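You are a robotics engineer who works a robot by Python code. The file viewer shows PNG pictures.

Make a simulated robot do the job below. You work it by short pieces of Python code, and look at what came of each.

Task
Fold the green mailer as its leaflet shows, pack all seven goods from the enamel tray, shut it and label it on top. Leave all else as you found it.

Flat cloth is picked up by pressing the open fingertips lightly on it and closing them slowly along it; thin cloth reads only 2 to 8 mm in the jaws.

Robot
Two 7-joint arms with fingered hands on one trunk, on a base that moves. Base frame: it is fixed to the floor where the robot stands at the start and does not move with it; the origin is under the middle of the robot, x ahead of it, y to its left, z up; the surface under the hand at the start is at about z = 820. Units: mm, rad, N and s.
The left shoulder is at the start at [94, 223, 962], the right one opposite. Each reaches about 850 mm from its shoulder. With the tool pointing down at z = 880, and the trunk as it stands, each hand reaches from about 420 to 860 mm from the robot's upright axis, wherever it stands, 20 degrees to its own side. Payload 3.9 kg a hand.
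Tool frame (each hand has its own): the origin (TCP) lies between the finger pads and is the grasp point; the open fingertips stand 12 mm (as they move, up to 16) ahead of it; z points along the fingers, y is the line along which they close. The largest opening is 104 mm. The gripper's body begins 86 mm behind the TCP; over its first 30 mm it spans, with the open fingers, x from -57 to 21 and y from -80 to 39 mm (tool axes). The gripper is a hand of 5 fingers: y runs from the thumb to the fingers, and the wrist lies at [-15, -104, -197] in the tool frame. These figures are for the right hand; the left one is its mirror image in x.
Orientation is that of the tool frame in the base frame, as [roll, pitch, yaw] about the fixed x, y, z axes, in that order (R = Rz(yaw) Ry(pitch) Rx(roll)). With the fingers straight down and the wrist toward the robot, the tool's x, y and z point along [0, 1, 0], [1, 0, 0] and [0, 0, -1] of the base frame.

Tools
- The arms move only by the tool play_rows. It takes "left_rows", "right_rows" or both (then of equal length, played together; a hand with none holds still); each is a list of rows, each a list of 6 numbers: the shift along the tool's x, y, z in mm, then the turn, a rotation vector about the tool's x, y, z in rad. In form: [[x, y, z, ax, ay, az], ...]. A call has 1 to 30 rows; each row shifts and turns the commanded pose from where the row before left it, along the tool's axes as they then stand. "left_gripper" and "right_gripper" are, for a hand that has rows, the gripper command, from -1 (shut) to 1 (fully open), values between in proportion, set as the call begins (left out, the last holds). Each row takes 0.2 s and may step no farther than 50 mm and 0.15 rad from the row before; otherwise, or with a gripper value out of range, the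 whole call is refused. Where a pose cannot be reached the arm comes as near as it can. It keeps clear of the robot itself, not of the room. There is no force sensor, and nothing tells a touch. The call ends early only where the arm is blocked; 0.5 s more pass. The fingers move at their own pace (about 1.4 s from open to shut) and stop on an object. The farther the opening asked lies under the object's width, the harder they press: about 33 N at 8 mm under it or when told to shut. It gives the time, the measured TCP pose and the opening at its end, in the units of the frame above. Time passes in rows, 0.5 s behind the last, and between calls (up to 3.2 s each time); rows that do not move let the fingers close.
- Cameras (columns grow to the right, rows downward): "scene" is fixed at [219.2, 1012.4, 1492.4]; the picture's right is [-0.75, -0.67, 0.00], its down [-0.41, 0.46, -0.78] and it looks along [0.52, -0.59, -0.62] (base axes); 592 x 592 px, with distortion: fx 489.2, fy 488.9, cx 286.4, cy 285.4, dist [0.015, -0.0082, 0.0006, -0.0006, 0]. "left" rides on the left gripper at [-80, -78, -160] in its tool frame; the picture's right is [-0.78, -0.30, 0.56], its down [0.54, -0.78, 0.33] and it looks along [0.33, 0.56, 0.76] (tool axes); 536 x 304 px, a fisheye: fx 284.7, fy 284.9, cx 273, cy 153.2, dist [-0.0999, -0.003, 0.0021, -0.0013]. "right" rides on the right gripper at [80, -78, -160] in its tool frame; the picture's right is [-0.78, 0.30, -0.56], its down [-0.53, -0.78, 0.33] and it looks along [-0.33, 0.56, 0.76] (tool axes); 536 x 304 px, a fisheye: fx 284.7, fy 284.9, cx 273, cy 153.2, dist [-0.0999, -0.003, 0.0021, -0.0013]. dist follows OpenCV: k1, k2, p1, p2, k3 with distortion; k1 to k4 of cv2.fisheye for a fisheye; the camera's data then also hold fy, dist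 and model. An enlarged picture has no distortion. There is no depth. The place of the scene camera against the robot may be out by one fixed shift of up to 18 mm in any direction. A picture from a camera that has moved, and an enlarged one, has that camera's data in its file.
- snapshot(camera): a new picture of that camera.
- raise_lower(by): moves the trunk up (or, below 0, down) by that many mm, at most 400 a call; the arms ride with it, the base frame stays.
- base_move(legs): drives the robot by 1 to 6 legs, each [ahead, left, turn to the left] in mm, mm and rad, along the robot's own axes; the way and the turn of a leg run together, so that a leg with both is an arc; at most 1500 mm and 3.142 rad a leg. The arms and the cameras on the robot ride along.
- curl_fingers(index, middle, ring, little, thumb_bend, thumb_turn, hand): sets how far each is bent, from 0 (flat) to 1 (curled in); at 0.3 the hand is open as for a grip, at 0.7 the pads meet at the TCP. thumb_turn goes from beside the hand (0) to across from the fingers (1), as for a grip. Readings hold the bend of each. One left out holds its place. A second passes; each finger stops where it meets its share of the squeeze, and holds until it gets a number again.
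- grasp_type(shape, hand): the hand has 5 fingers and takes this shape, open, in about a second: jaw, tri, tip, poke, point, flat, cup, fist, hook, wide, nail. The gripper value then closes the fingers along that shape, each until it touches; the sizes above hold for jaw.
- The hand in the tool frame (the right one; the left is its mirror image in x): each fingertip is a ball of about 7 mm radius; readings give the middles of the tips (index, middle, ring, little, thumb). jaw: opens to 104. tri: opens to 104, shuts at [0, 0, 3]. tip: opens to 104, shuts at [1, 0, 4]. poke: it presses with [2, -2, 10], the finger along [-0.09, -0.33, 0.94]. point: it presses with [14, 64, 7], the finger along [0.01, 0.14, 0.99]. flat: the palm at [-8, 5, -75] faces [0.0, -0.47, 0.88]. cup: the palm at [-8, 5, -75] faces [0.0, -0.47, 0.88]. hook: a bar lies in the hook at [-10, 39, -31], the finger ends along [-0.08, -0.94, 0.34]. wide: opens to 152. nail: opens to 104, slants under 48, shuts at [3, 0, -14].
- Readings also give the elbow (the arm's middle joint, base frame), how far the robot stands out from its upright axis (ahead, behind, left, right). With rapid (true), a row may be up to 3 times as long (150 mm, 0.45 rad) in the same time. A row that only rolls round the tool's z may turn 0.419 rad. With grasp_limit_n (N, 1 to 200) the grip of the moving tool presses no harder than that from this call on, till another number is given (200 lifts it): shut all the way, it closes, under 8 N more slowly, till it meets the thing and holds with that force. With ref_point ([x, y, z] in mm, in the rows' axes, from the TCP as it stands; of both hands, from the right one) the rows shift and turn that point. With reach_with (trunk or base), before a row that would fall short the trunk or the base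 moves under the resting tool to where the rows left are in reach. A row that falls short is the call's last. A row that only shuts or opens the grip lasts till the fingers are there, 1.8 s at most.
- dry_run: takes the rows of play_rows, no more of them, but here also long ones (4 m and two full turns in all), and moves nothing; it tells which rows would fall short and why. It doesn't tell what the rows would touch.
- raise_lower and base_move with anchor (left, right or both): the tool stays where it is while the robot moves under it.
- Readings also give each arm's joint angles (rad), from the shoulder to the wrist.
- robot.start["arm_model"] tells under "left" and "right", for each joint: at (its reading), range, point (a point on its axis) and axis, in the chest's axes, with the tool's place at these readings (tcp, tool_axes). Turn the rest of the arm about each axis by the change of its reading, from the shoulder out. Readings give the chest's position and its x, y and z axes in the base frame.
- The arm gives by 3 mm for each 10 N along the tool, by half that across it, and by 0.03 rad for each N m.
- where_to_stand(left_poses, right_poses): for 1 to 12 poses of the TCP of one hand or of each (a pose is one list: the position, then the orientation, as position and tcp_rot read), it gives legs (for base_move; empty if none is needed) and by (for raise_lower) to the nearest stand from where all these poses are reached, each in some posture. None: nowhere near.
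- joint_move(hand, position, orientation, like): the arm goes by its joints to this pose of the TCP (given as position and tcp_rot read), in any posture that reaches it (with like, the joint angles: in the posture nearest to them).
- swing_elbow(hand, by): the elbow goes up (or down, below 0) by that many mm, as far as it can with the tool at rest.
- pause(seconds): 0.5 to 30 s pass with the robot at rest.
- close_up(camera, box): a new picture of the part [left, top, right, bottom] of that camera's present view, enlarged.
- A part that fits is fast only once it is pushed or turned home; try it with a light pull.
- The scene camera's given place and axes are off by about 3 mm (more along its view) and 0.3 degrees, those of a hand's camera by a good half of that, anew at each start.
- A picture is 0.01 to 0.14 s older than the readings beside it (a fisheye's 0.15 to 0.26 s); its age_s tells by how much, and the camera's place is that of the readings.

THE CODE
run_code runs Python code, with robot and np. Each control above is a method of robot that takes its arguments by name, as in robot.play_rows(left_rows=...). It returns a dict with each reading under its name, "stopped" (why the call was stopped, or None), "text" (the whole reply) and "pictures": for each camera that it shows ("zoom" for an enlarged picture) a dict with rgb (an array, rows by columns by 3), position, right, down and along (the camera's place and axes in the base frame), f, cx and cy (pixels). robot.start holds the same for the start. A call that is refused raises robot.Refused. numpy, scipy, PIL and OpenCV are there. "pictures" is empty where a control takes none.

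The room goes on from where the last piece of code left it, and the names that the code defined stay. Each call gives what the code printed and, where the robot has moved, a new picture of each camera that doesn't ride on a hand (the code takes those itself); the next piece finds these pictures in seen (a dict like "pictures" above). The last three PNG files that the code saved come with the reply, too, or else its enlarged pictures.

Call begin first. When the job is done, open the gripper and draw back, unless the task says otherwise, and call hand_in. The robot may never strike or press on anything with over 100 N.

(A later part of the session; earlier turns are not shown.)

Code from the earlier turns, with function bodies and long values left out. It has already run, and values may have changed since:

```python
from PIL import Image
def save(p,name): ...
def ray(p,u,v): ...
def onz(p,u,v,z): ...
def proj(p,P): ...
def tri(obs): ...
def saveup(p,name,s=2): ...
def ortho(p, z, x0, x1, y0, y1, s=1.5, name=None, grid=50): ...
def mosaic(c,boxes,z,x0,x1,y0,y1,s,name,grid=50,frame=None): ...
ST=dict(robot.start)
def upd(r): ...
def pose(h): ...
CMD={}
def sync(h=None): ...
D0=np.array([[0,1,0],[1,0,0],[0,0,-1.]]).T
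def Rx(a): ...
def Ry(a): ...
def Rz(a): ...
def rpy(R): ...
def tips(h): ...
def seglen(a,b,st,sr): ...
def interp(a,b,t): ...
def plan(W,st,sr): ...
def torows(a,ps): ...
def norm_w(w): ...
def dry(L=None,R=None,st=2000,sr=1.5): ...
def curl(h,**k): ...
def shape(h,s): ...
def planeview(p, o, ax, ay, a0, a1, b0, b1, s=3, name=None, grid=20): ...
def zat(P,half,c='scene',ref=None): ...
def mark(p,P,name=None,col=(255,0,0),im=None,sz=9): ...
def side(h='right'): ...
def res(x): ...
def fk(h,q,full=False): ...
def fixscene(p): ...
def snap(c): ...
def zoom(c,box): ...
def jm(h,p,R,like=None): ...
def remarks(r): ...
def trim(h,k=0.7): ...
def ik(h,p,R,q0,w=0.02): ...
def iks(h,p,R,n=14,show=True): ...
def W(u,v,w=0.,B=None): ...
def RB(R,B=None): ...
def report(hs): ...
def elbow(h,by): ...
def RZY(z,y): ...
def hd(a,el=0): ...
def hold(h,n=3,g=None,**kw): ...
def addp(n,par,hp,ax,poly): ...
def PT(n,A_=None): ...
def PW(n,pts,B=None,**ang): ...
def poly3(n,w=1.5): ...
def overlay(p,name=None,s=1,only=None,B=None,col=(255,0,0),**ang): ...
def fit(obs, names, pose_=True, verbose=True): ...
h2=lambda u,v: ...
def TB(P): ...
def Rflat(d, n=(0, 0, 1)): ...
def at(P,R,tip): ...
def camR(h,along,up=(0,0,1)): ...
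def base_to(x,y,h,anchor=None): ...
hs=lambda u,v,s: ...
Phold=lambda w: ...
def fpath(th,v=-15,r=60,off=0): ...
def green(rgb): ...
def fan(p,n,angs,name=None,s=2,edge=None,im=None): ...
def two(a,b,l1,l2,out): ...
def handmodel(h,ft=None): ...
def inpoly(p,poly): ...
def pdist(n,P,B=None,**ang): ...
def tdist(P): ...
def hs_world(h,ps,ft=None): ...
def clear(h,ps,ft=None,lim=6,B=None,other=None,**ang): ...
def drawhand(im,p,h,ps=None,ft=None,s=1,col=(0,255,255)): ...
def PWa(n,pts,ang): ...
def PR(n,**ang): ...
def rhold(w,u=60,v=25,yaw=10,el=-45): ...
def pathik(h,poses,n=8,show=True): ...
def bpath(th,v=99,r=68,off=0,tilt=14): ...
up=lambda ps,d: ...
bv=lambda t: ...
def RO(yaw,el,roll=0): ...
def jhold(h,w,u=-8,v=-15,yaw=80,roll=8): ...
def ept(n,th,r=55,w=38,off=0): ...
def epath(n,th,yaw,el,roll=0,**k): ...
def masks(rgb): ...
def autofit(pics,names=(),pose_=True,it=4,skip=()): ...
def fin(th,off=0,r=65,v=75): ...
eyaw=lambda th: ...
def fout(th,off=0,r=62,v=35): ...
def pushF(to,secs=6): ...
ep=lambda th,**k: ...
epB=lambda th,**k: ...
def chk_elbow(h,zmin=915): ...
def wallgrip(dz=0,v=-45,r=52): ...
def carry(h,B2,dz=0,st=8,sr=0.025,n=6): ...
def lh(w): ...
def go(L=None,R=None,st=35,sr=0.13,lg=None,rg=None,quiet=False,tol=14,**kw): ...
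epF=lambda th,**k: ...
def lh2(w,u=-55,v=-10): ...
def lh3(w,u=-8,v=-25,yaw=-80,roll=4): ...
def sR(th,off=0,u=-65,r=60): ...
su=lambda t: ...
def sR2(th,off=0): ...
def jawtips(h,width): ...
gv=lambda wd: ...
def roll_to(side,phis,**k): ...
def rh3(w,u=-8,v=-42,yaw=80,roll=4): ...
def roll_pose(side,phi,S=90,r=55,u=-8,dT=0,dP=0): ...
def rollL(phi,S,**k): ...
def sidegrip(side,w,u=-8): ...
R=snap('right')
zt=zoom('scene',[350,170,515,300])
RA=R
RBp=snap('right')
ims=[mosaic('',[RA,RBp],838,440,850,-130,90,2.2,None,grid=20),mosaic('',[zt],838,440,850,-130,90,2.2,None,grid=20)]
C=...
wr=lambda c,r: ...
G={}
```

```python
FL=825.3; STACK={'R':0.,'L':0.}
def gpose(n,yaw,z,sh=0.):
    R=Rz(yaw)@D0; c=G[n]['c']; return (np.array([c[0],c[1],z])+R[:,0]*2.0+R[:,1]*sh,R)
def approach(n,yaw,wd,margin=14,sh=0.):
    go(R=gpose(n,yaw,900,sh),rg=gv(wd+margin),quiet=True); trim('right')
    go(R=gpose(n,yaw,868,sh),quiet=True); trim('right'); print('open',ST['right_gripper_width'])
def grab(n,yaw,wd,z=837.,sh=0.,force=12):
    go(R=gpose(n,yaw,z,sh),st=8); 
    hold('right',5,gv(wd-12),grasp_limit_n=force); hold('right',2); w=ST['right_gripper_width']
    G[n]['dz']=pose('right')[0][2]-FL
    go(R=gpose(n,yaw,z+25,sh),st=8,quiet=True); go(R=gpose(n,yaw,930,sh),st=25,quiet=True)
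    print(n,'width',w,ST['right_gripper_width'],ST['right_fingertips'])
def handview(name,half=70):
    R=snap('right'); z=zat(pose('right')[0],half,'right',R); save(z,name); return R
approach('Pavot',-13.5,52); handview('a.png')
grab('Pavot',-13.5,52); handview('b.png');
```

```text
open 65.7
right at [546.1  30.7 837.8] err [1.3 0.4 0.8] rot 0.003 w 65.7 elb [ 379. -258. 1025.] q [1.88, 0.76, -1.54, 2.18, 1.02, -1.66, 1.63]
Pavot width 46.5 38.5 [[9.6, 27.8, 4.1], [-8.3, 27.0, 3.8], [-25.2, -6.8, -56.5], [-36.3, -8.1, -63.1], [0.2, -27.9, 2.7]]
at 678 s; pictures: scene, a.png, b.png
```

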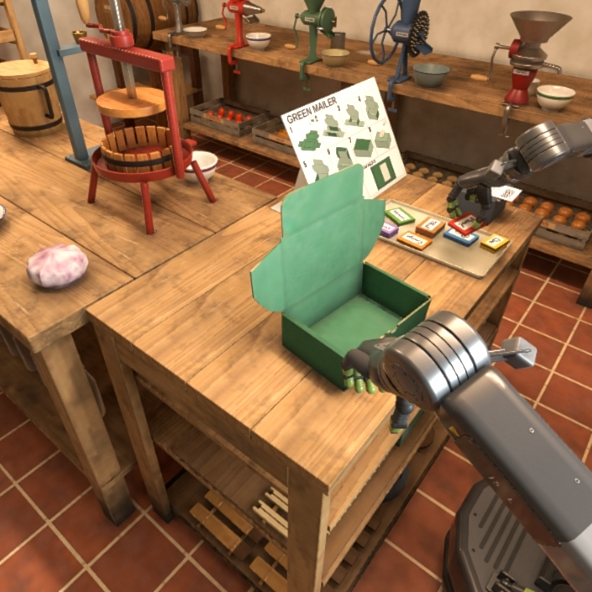

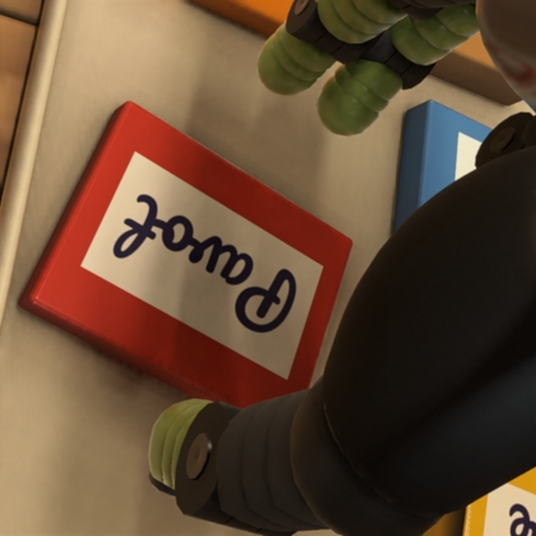

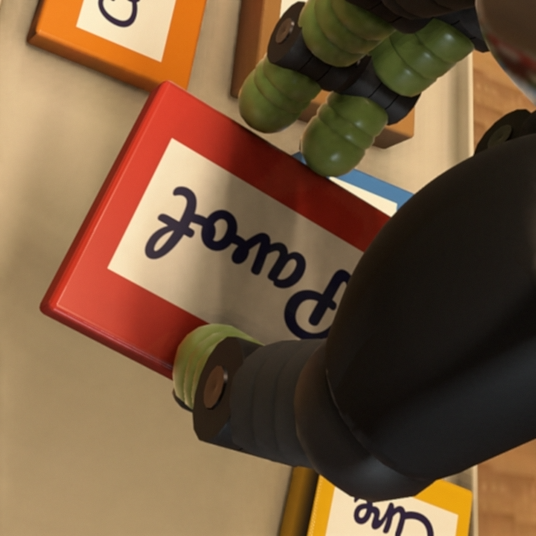

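```python
z=zat(pose('right')[0],28); mark(z,tips('right')[[0,1,4]],'a.png')
hold('right',3); print(ST['right_gripper_width'],ST['right_fingertips'])
```

```text
38.5 [[9.6, 27.8, 4.1], [-8.3, 27.0, 3.8], [-25.2, -6.8, -56.5], [-36.0, -8.2, -63.2], [0.2, -27.9, 2.7]]
at 679 s; pictures: scene, a.png
```

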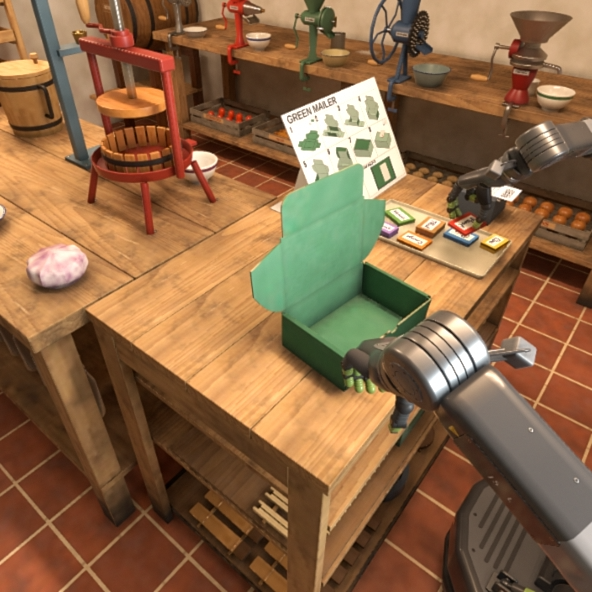

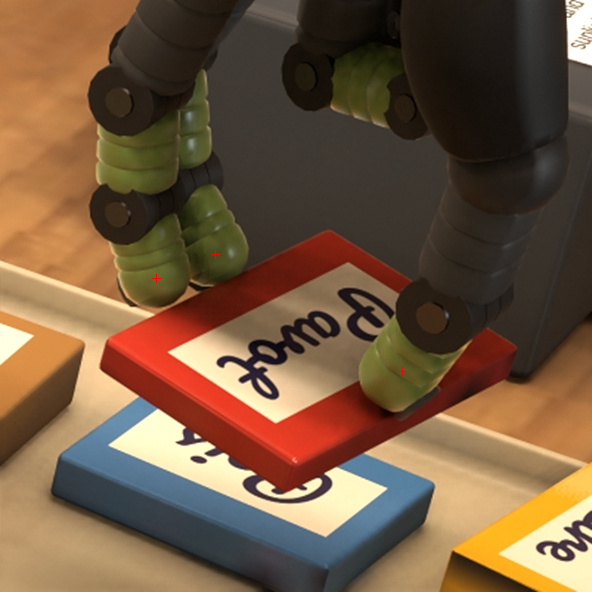

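```python
go(R=gpose('Pavot',-13.5,860),st=12); go(R=gpose('Pavot',-13.5,845),st=4)
hold('right',4,gv(68)); 
handview('a.png')
go(R=gpose('Pavot',-13.5,834.3),st=4); print(tips('right')[[0,1,4]])
hold('right',8,gv(40),grasp_limit_n=6); print(ST['right_gripper_width'],tips('right')[[0,1,4]])
go(R=gpose('Pavot',-13.5,862),st=6); print(ST['right_fingertips'])
z=zat(pose('right')[0],28); mark(z,tips('right')[[0,1,4]],'b.png');
```

```text
right at [544.1  31.8 860.9] err [-0.7  1.5  0.9] rot 0.002 w 38.5 elb [ 378. -257. 1039.] q [1.89, 0.76, -1.51, 2.17, 1.06, -1.68, 1.61]
right at [546.1  29.6 846.9] err [ 1.3 -0.7  1.9] rot 0.003 w 38.5 elb [ 378. -259. 1033.] q [1.91, 0.76, -1.55, 2.18, 1.04, -1.66, 1.63]
right at [545.4  29.1 837.3] err [ 0.6 -1.2  3. ] rot 0.002 w 70.7 elb [ 376. -260. 1024.] q [1.89, 0.76, -1.56, 2.19, 1.02, -1.65, 1.64]
[[588.   28.5 834.1]
 [583.   10.6 833. ]
 [504.   38.2 834.4]]
46.0 [[576.2  31.4 833.1]
 [570.7  13.4 832.9]
 [512.2  37.2 834.4]]
right at [545.6  30.4 864.1] err [0.8 0.1 2.1] rot 0.003 w 46.0 elb [ 381. -256. 1037.] q [1.93, 0.76, -1.51, 2.17, 1.08, -1.68, 1.61]
[[9.3, 29.3, 4.1], [-9.5, 28.2, 4.3], [-25.6, -5.2, -64.9], [-37.0, -6.2, -69.6], [0.0, -34.2, 2.8]]
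at 688 s; pictures: scene, a.png, b.png
```

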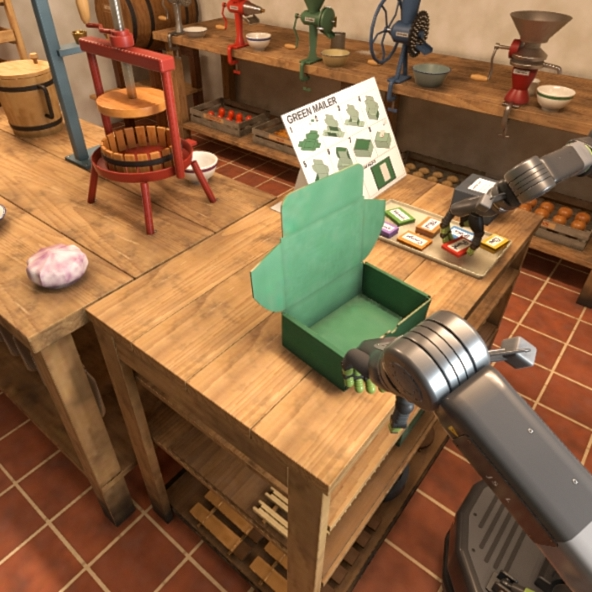

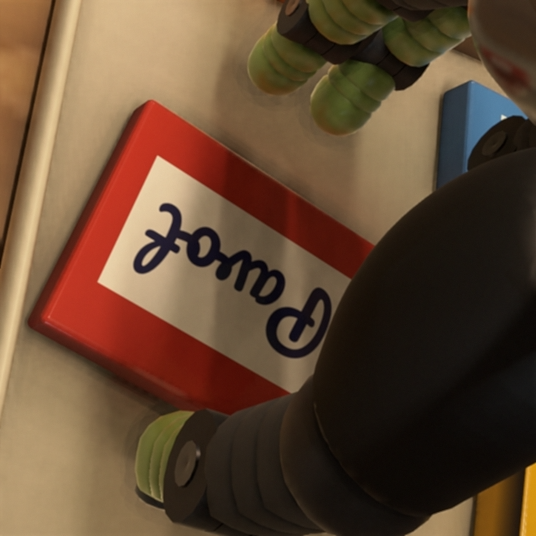

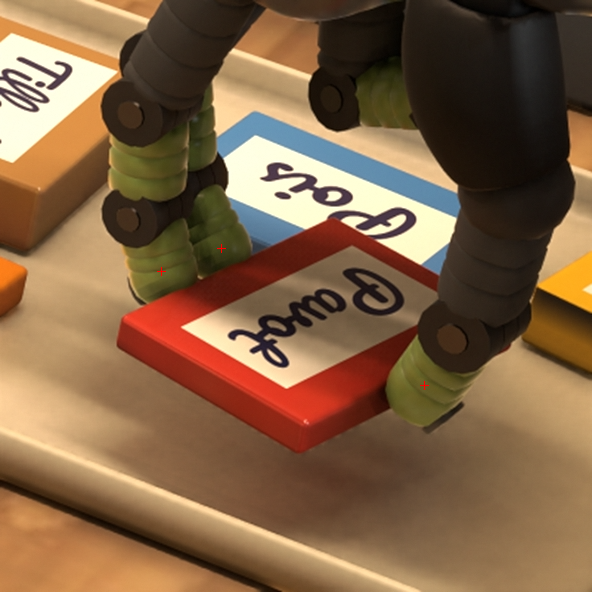

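```python
G['Pavot']['dz']=12.
def ppose(side,w,u=-2,yaw=90):
    R=RB(Rz(yaw)@D0); return (W(u,-38 if side=='R' else 38,w)+R[:,0]*2.0,R)
def place(n,side,wd,look=None,yaw=90):
    p,R=CMD['right']; go(R=(np.r_[p[:2],945],R),st=22,quiet=True)
    via=((530,130,950),Rz(45)@D0)
    go(R=[via,ppose(side,130,u=-15,yaw=yaw)],st=30,quiet=True); trim('right')
    print('held',ST['right_gripper_width'],clear('right',ppose(side,3+STACK[side]+G[n]['dz'],yaw=yaw),jawtips('right',wd+12),lim=3))
    w=3+STACK[side]+G[n]['dz']+0.8
    go(R=ppose(side,w+22,yaw=yaw),st=20,quiet=True); trim('right')
    go(R=ppose(side,w,yaw=yaw),st=6)
    hold('right',4,gv(wd+8))
    go(R=[ppose(side,w+20,yaw=yaw),ppose(side,135,u=-15,yaw=yaw)],st=18,quiet=True)
    go(R=via,quiet=True)
    STACK[side]+=G[n]['c'][2]-FL
    if look: save(zoom('scene',[280,250,440,410]),look)
place('Pavot','R',52,'a.png')
```

```text
held 45.8 base:midT 1, base:idxT 2, base:thT 2
right at [568.8 361.7 834.7] err [ 1.8 -1.1 -1.1] rot 0.003 w 45.8 elb [ 453.  -21. 1006.] q [1.81, -0.01, -1.48, 1.21, 1.72, -1.03, -0.29]
at 703 s; pictures: scene, a.png
```

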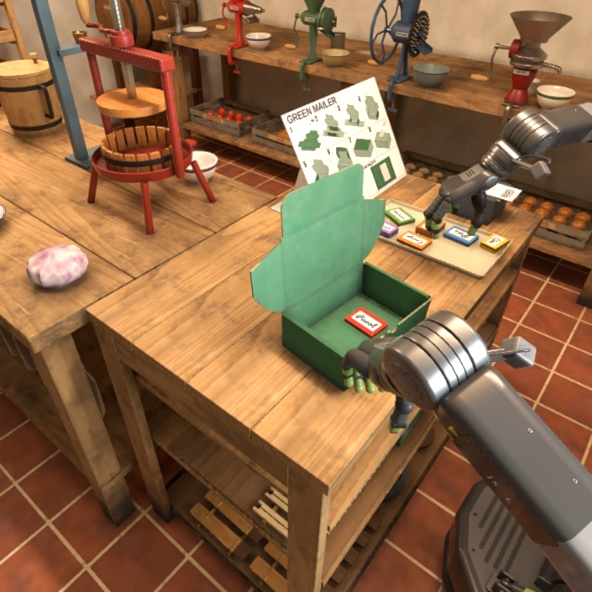

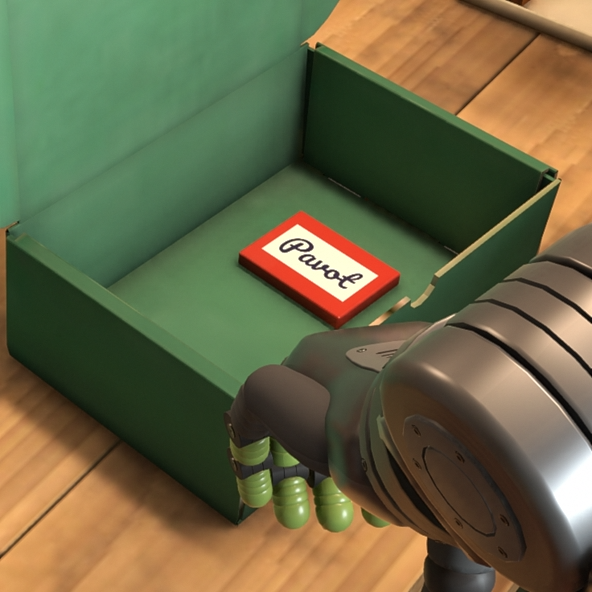

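```python
def grab(n,yaw,wd,z=835.,sh=0.,force=6,look=None):
    go(R=gpose(n,yaw,z+8,sh),st=8,quiet=True); trim('right',0.5); go(R=gpose(n,yaw,z,sh),st=4)
    hold('right',8,gv(wd-12),grasp_limit_n=force); w=ST['right_gripper_width']
    G[n]['dz']=pose('right')[0][2]-FL
    go(R=gpose(n,yaw,z+27,sh),st=6,quiet=True)
    f=np.array(ST['right_fingertips']); d=(f[0,1]+f[1,1])/2-f[4,1]
    print(n,'width',w,ST['right_gripper_width'],'tip distance %.1f of %.1f'%(d,wd+14))
    if look: save(zat(pose('right')[0],32),look)
    return d>wd+8 and d<wd+20
approach('Pois',87.5,52,margin=12); handview('a.png')
ok=grab('Pois',87.5,52,look='b.png')
if ok: place('Pois','R',52,'c.png')
```

```text
open 64.4
right at [569.5 -55.  835.5] err [-0.4 -0.9  0.5] rot 0.006 w 64.5 elb [ 318. -314. 1009.] q [1.85, 1.02, -1.54, 1.61, 2.12, -1.26, -0.99]
Pois width 47.8 47.8 tip distance 62.8 of 66.0
held 48.1 
right at [566.2 361.4 843. ] err [-0.8 -1.4  0.2] rot 0.005 w 48.1 elb [ 450.  -26. 1034.] q [1.88, -0.0, -1.56, 1.22, 1.82, -0.98, -0.31]
at 726 s; pictures: scene, a.png, b.png, c.png
```

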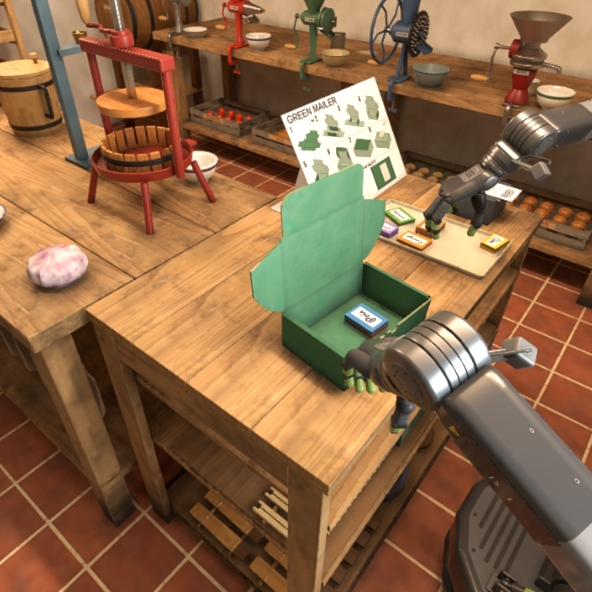

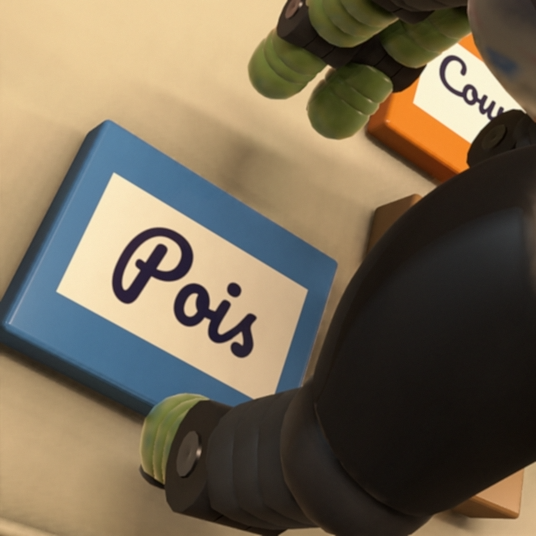

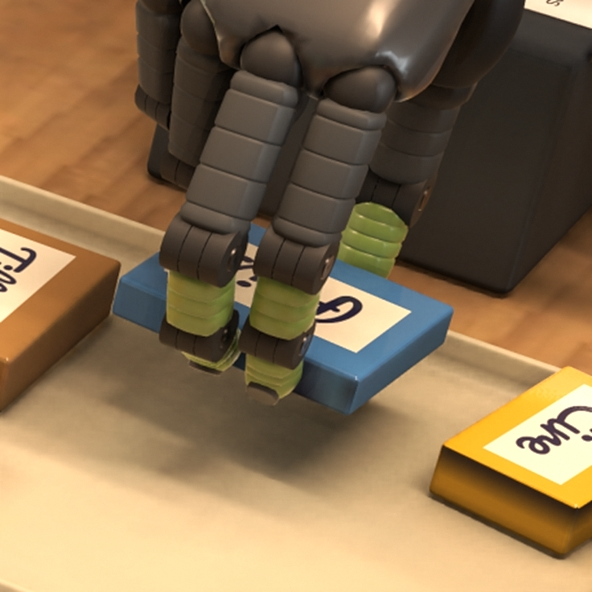

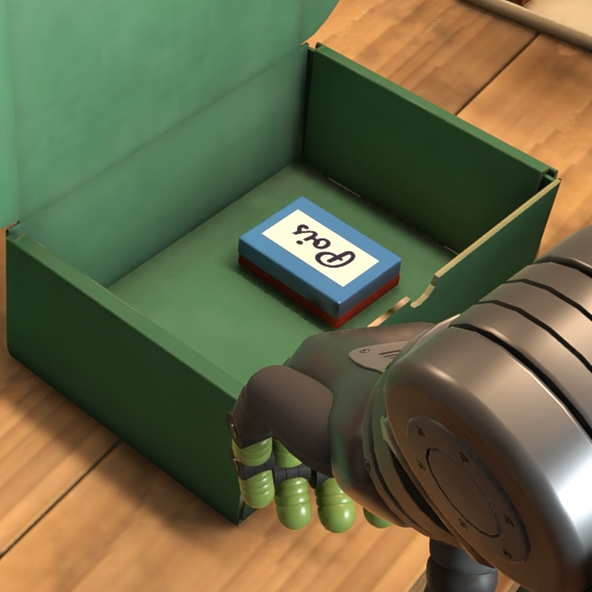

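```python
approach('Tilleul',0.8,50,margin=14)
ok=grab('Tilleul',0.8,50,z=837.5,force=7,look='a.png')
if ok:
    place('Tilleul','L',50)
    approach('Haricots',66.5,49,margin=12)
    ok=grab('Haricots',66.5,49,z=835.5,look='b.png')
    if ok: place('Haricots','R',49,'c.png')
```

```text
open 62.4
right at [645.1 -38.8 838.3] err [-1.6 -3.2  0.8] rot 0.006 w 62.4 elb [ 344. -283. 1074.] q [2.14, 0.86, -1.92, 1.83, 1.19, -1.08, 1.09]
Tilleul width 45.6 45.6 tip distance 61.0 of 64.0
held 45.4 base:midT 2, base:idxT 2, base:thT 3
right at [573.2 438.5 836.9] err [-0.3 -0.   0.2] rot 0.003 w 44.6 elb [ 432.   66. 1025.] q [1.87, -0.28, -1.56, 0.85, 1.87, -1.0, -0.41]
open 61.1
right at [733.9 -35.3 835.7] err [-0.7 -0.6  0.2] rot 0.004 w 61.1 elb [ 413. -211. 1017.] q [1.83, 0.58, -1.51, 0.88, 2.05, -1.23, -0.93]
Haricots width 48.6 48.0 tip distance 63.3 of 63.0
held 46.5 
right at [569.1 363.6 856. ] err [2.1 0.8 0. ] rot 0.002 w 46.5 elb [ 454.  -21. 1040.] q [1.93, -0.01, -1.58, 1.2, 1.87, -0.98, -0.32]
at 770 s; pictures: scene, a.png, b.png, c.png
```

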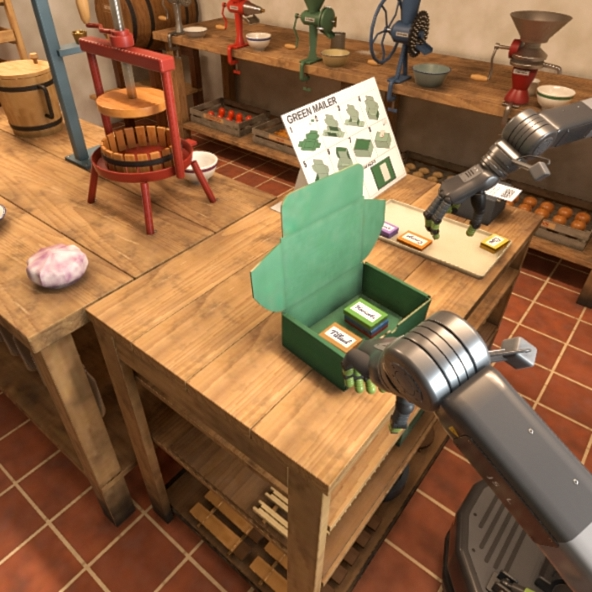

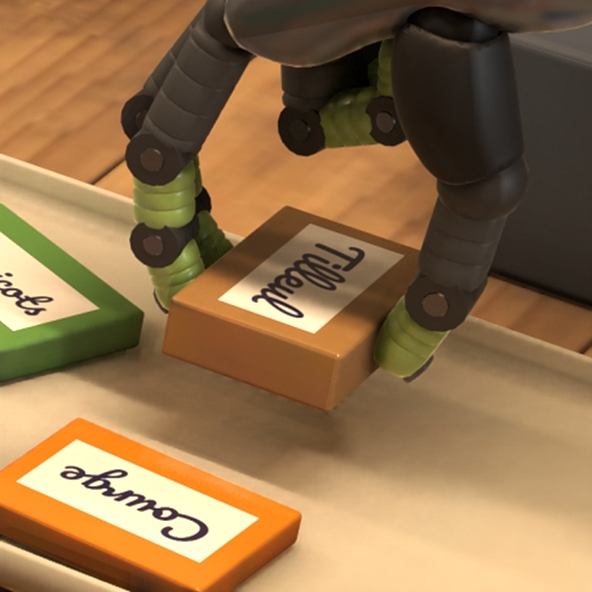

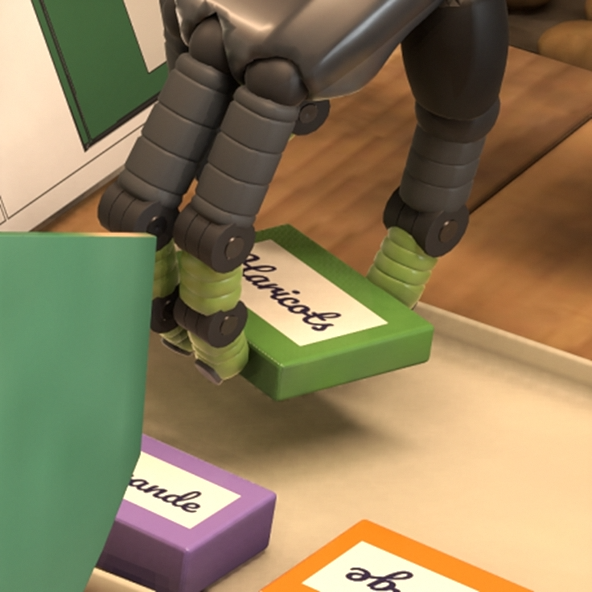

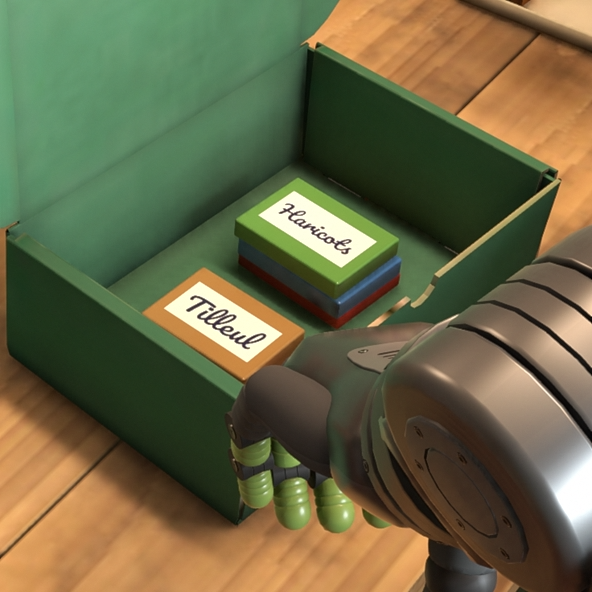

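```python
for s in 'RL':
    dry(R=[ppose(s,130,u=-15,yaw=0),ppose(s,35,yaw=0)])
    print(clear('right',ppose(s,3+STACK[s]+13,yaw=0),jawtips('right',80),lim=8))
```

```text
every row is in reach
right fingertips at the last pose, as now bent (base frame): [[607.0, 371.0, 852.0], [605.0, 354.0, 852.0], [561.0, 341.0, 911.0], [559.0, 329.0, 918.0], [533.0, 369.0, 853.0]]

right hand would fall short: row 1, 2 (row 1: the arm would meet the robot's body; short by 49.0 mm and 0.14 rad; no clear posture reaches the last pose from here; it does with the base 71.0 mm ahead and 71.0 to the left; it does with the tool turned by [0.262, -0.017, 0.0] rad about the base axes; with reach_with the robot looks for a place from which the rows are in reach)
right fingertips at the last pose, as now bent (base frame): [[614.0, 447.0, 852.0], [612.0, 430.0, 852.0], [568.0, 417.0, 911.0], [566.0, 405.0, 918.0], [540.0, 444.0, 853.0]]
at 770 s; pictures: scene
```

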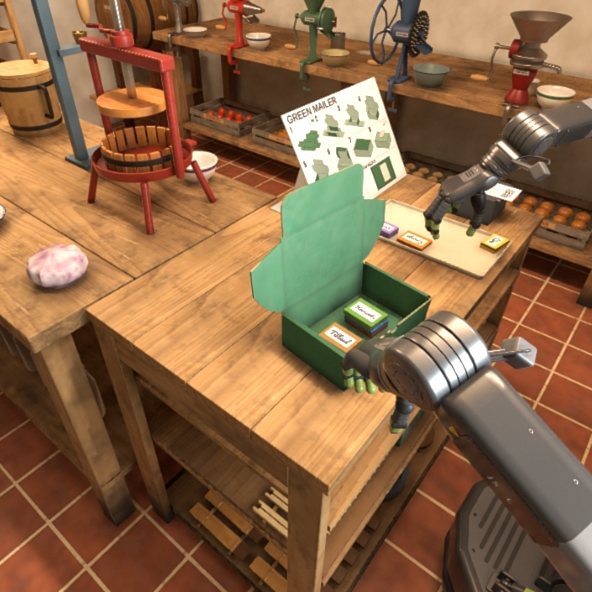

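```python
go(L=((300,640,950),Rz(-20)@D0))
base_to(50,240,0.0)
r=dry(R=[ppose('L',130,u=-15,yaw=0),ppose('L',35,yaw=0)])
r2=dry(R=[gpose('Lavande',-2,900),gpose('Lavande',-2,840)])
```

```text
left at [301.3 641.5 952.2] err [1.3 1.5 2.2] rot 0.005 w 49.5 elb [ -81.  651. 1051.] q [1.62, 2.28, -0.98, 2.14, 2.18, -1.28, -0.41]
[] None [49.1, 238.5, 0.003]
every row is in reach
right fingertips at the last pose, as now bent (base frame): [[614.0, 445.0, 851.0], [612.0, 428.0, 851.0], [568.0, 415.0, 910.0], [566.0, 403.0, 917.0], [540.0, 442.0, 852.0]]
every row is in reach
right fingertips at the last pose, as now bent (base frame): [[770.0, 56.0, 835.0], [769.0, 39.0, 835.0], [726.0, 23.0, 894.0], [724.0, 11.0, 901.0], [696.0, 49.0, 836.0]]
at 773 s; pictures: scene
```

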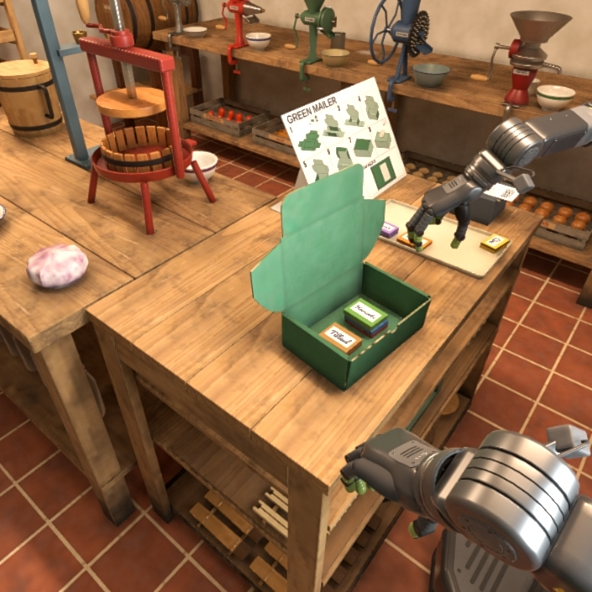

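```python
go(R=((600,60,950),D0),quiet=True)
approach('Lavande',-2,61,margin=11,sh=3.5); handview('a.png')
ok=grab('Lavande',-2,61,z=840,sh=3.0,force=7,look='b.png')
if ok:
    place('Lavande','L',61,'c.png',yaw=0)
```

```text
open 72.8
right at [735.1  50.5 839.9] err [ 0.4  2.  -0.1] rot 0.001 w 72.8 elb [ 399. -152. 1078.] q [2.1, 0.61, -1.93, 1.42, 1.31, -1.0, 0.98]
Lavande width 57.5 57.5 tip distance 72.3 of 75.0
held 56.6 
right at [576.5 439.9 856.4] err [ 0.8 -0.5 -0.5] rot 0.003 w 57.0 elb [ 427.  129. 1066.] q [2.01, -0.29, -1.64, 1.22, 1.15, -1.53, 1.62]
at 799 s; pictures: scene, a.png, b.png, c.png
```

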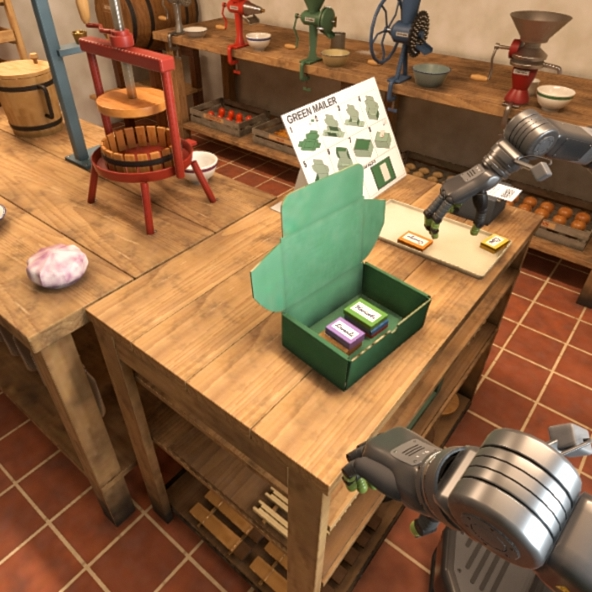

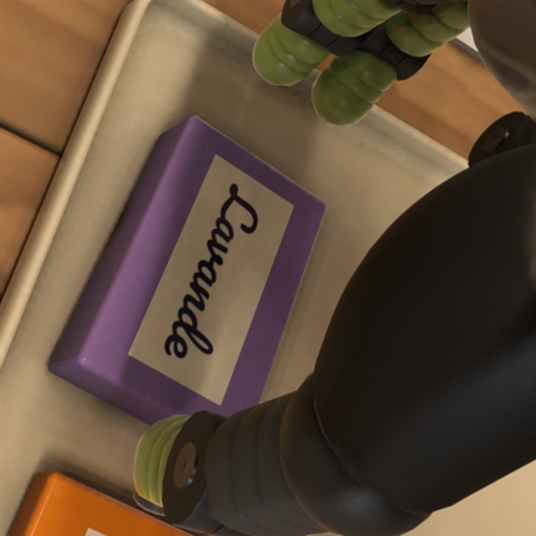

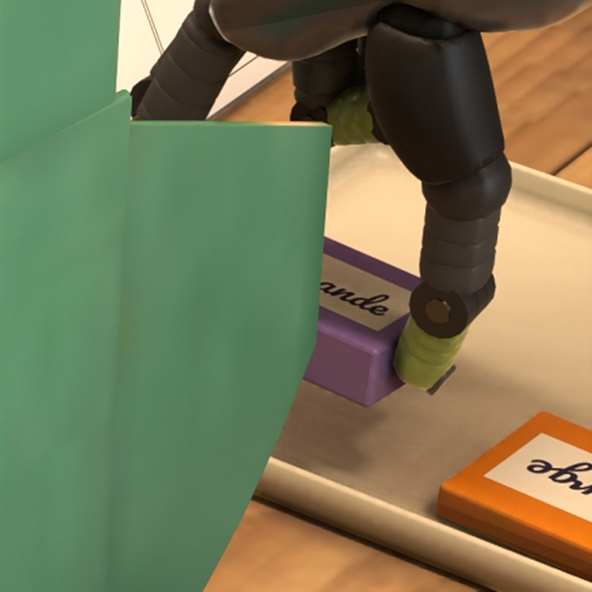

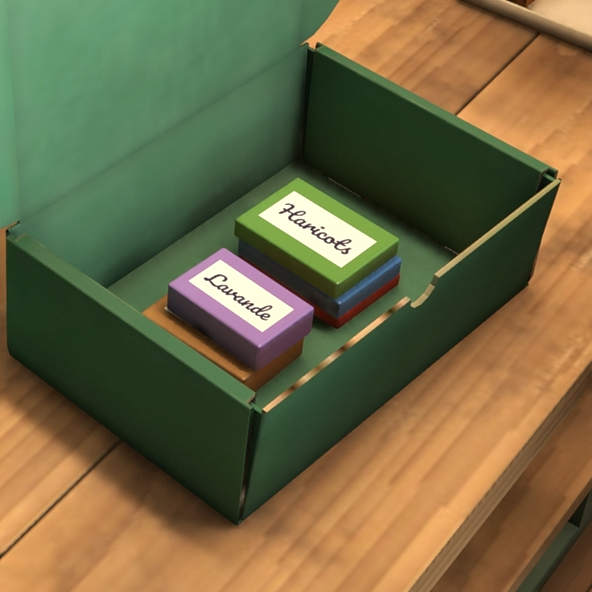

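```python
approach('Courge',-2,71,margin=13)
ok=grab('Courge',-2,71,z=834.3,look='b.png')
if ok:
    place('Courge','R',71,'c.png',yaw=0)
    go(R=((520,-130,960),Rz(10)@D0)); R=snap('right')
    z=zat(G['Cire']['c'],55,'right',R); mosaic('',[z],836,440,540,-135,-25,6,'a.png',grid=10)
```

```text
open 83.4
right at [649.4  41.7 835.7] err [1.1 1.5 1.4] rot 0.004 w 84.2 elb [ 359. -212. 1018.] q [1.87, 0.84, -1.56, 1.83, 1.06, -1.29, 1.09]
Courge width 66.0 65.9 tip distance 80.4 of 85.0
held 65.2 
right at [569.  364.1 869.3] err [-0.1 -0.5  0.3] rot 0.005 w 65.2 elb [ 445.   54. 1084.] q [2.05, -0.05, -1.64, 1.54, 1.17, -1.57, 1.68]
right at [ 522.3 -129.2  962.9] err [2.3 0.8 2.9] rot 0.005 w 79.5 elb [ 192. -304. 1023.] q [1.98, 1.43, -1.24, 1.99, 1.54, -1.42, 0.41]
at 824 s; pictures: scene, b.png, c.png, a.png
```

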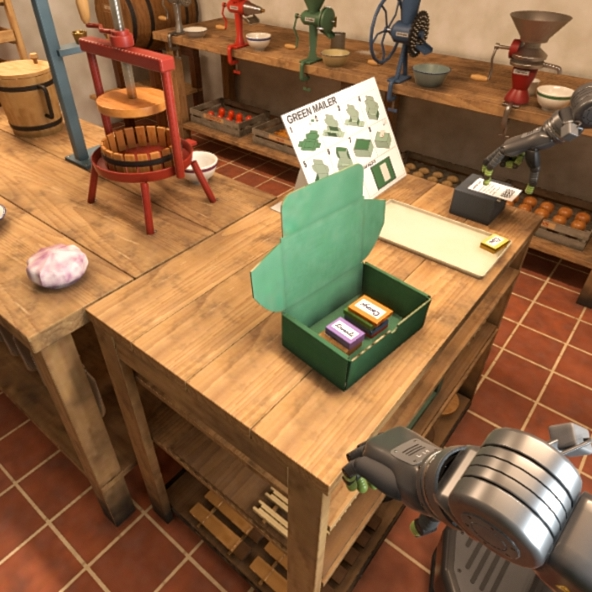

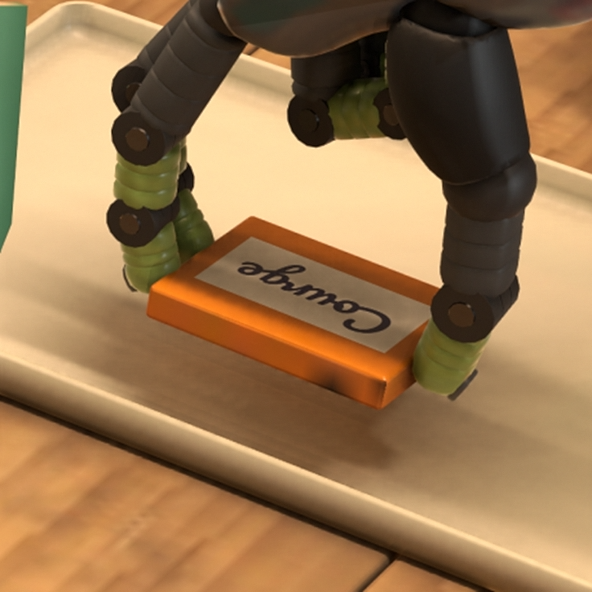

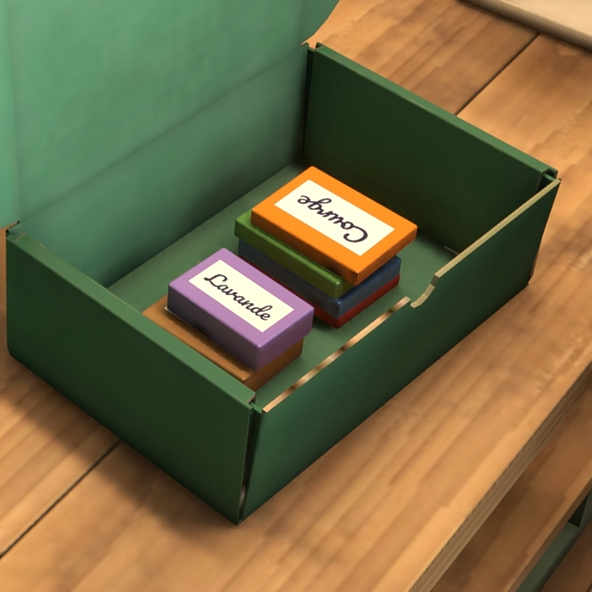

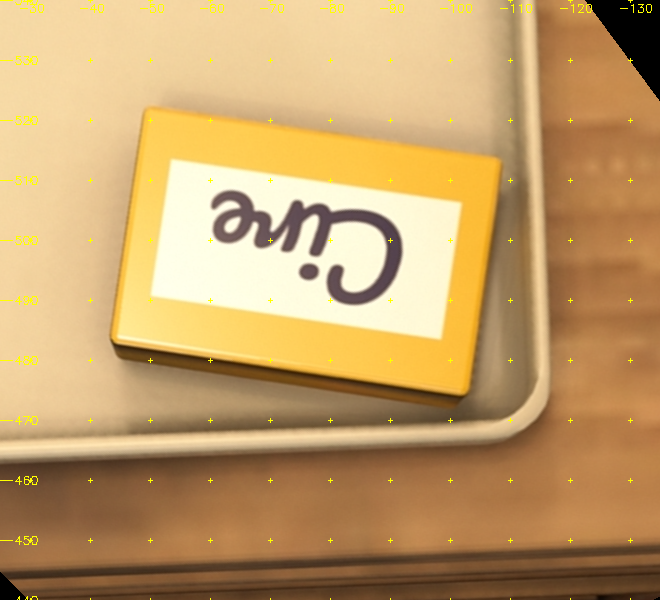

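```python
Rc=Rz(-6.8)@D0
hold('right',3,gv(70)); th=np.array(ST['right_fingertips'][4]); print(th)
tp=lambda x,z:at((x,-68,z),Rc,th)
go(R=tp(473,890)); trim('right'); go(R=tp(473,855),st=12); trim('right')
go(R=tp(473,847),st=5); trim('right',0.5); R=snap('right'); save(zat(tips('right')[4],45,'right',R),'a.png')
go(R=[tp(473,842),tp(475,839),tp(479,836.5),tp(497,835.5)],st=3); print(tips('right')[4])
go(R=[tp(492,837),tp(492,890)],st=10)
go(R=((530,-115,940),Rz(10)@D0)); R=snap('right')
z=zat(G['Cire']['c']+[15,0,0],60,'right',R); mosaic('',[z],841,450,560,-135,-25,6,'b.png',grid=10);
```

```text
[  0.  -42.9   3.4]
right at [516.6 -72.4 894.7] err [1.  0.7 1.3] rot 0.007 w 72.0 elb [ 216. -298. 1020.] q [1.93, 1.35, -1.39, 2.24, 1.23, -1.44, 1.01]
right at [516.1 -73.5 858.7] err [ 0.5 -0.4  0.3] rot 0.006 w 72.0 elb [ 210. -302. 1012.] q [1.85, 1.37, -1.43, 2.27, 1.15, -1.36, 1.04]
right at [517.8 -72.4 850.4] err [2.2 0.7 0. ] rot 0.005 w 72.0 elb [ 210. -299. 1011.] q [1.83, 1.37, -1.44, 2.28, 1.12, -1.35, 1.06]
right at [538.6 -73.6 839.1] err [-1.  -0.5  0.2] rot 0.003 w 70.7 elb [ 226. -294. 1011.] q [1.79, 1.32, -1.45, 2.2, 1.09, -1.32, 1.05]
[496.  -68.4 835.8]
right at [534.6 -74.  893.6] err [ 0.  -0.9  0.2] rot 0.003 w 70.6 elb [ 229. -294. 1019.] q [1.88, 1.31, -1.35, 2.18, 1.22, -1.44, 0.99]
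right at [ 529.8 -117.5  939.1] err [-0.2 -2.5 -0.9] rot 0.003 w 70.6 elb [ 196. -302. 1022.] q [1.93, 1.41, -1.26, 2.02, 1.5, -1.37, 0.45]
at 834 s; pictures: scene, a.png, b.png
```

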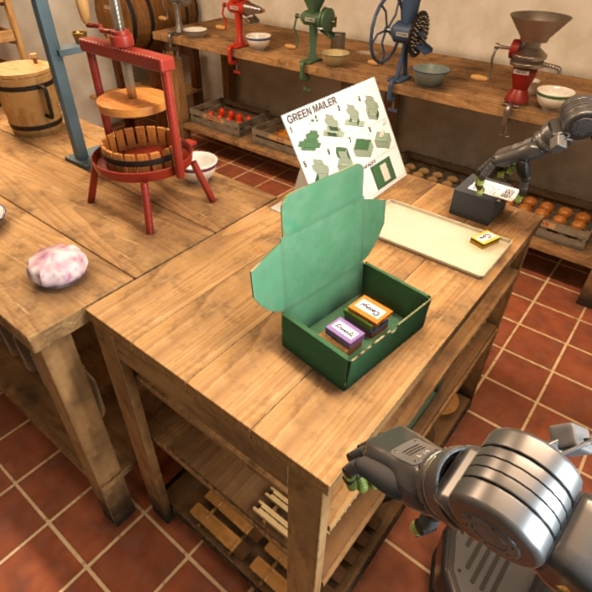

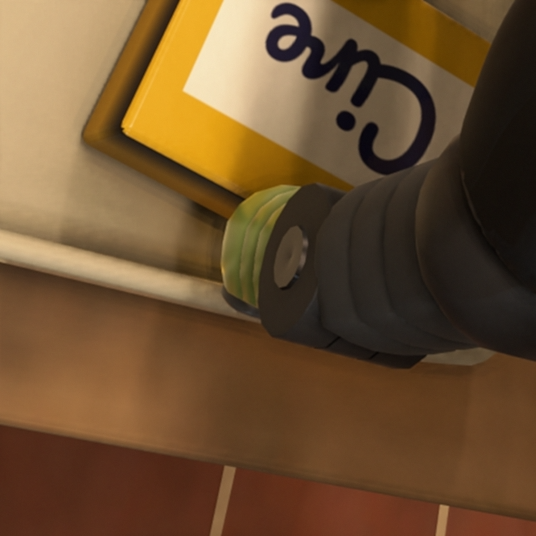

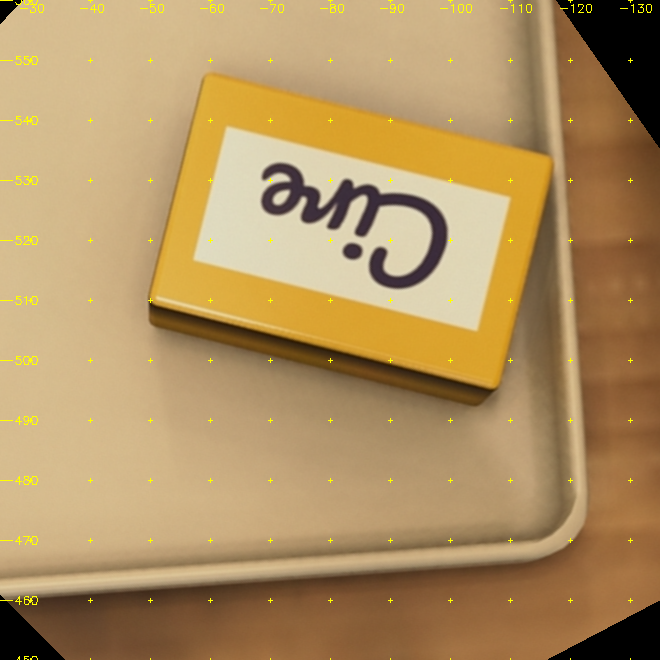

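```python
zt2=zoom('scene',[350,170,515,300])
Image.fromarray(np.hstack([mosaic('',[zt],841,440,600,-130,90,2.6,None,grid=20),mosaic('',[zt2],841,440,600,-130,90,2.6,None,grid=20)])).save('a.png')
```

```text
at 834 s; pictures: a.png
```

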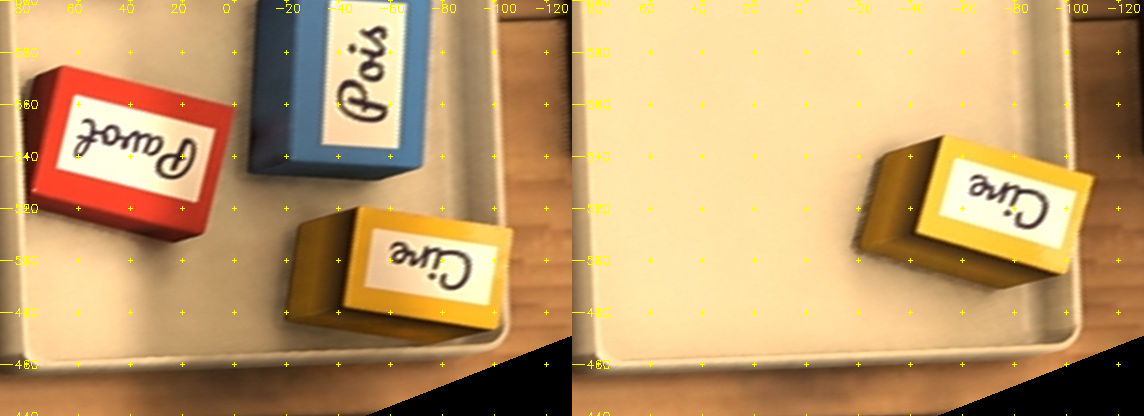

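```python
G['Cire']['c']=np.array([521.5,-78,840.9])
approach('Cire',-14,40,margin=14)
ok=grab('Cire',-14,40,z=837,look='b.png')
if ok: place('Cire','L',40,'c.png')
print(STACK)
```

```text
open 53.4
right at [521.4 -77.1 836.2] err [-0.6 -1.  -0.8] rot 0.008 w 53.4 elb [ 222. -296. 1011.] q [1.77, 1.34, -1.44, 2.27, 1.03, -1.4, 1.2]
Cire width 37.0 37.0 tip distance 51.3 of 54.0
held 37.0 
right at [574.8 437.8 871.9] err [ 1.3 -0.7  1.6] rot 0.003 w 37.0 elb [ 449.   60. 1049.] q [1.93, -0.07, -1.54, 1.13, 1.88, -1.02, -0.34]
{'R': np.float64(44.72787506521763), 'L': np.float64(51.37982162197045)}
at 857 s; pictures: scene, b.png, c.png
```

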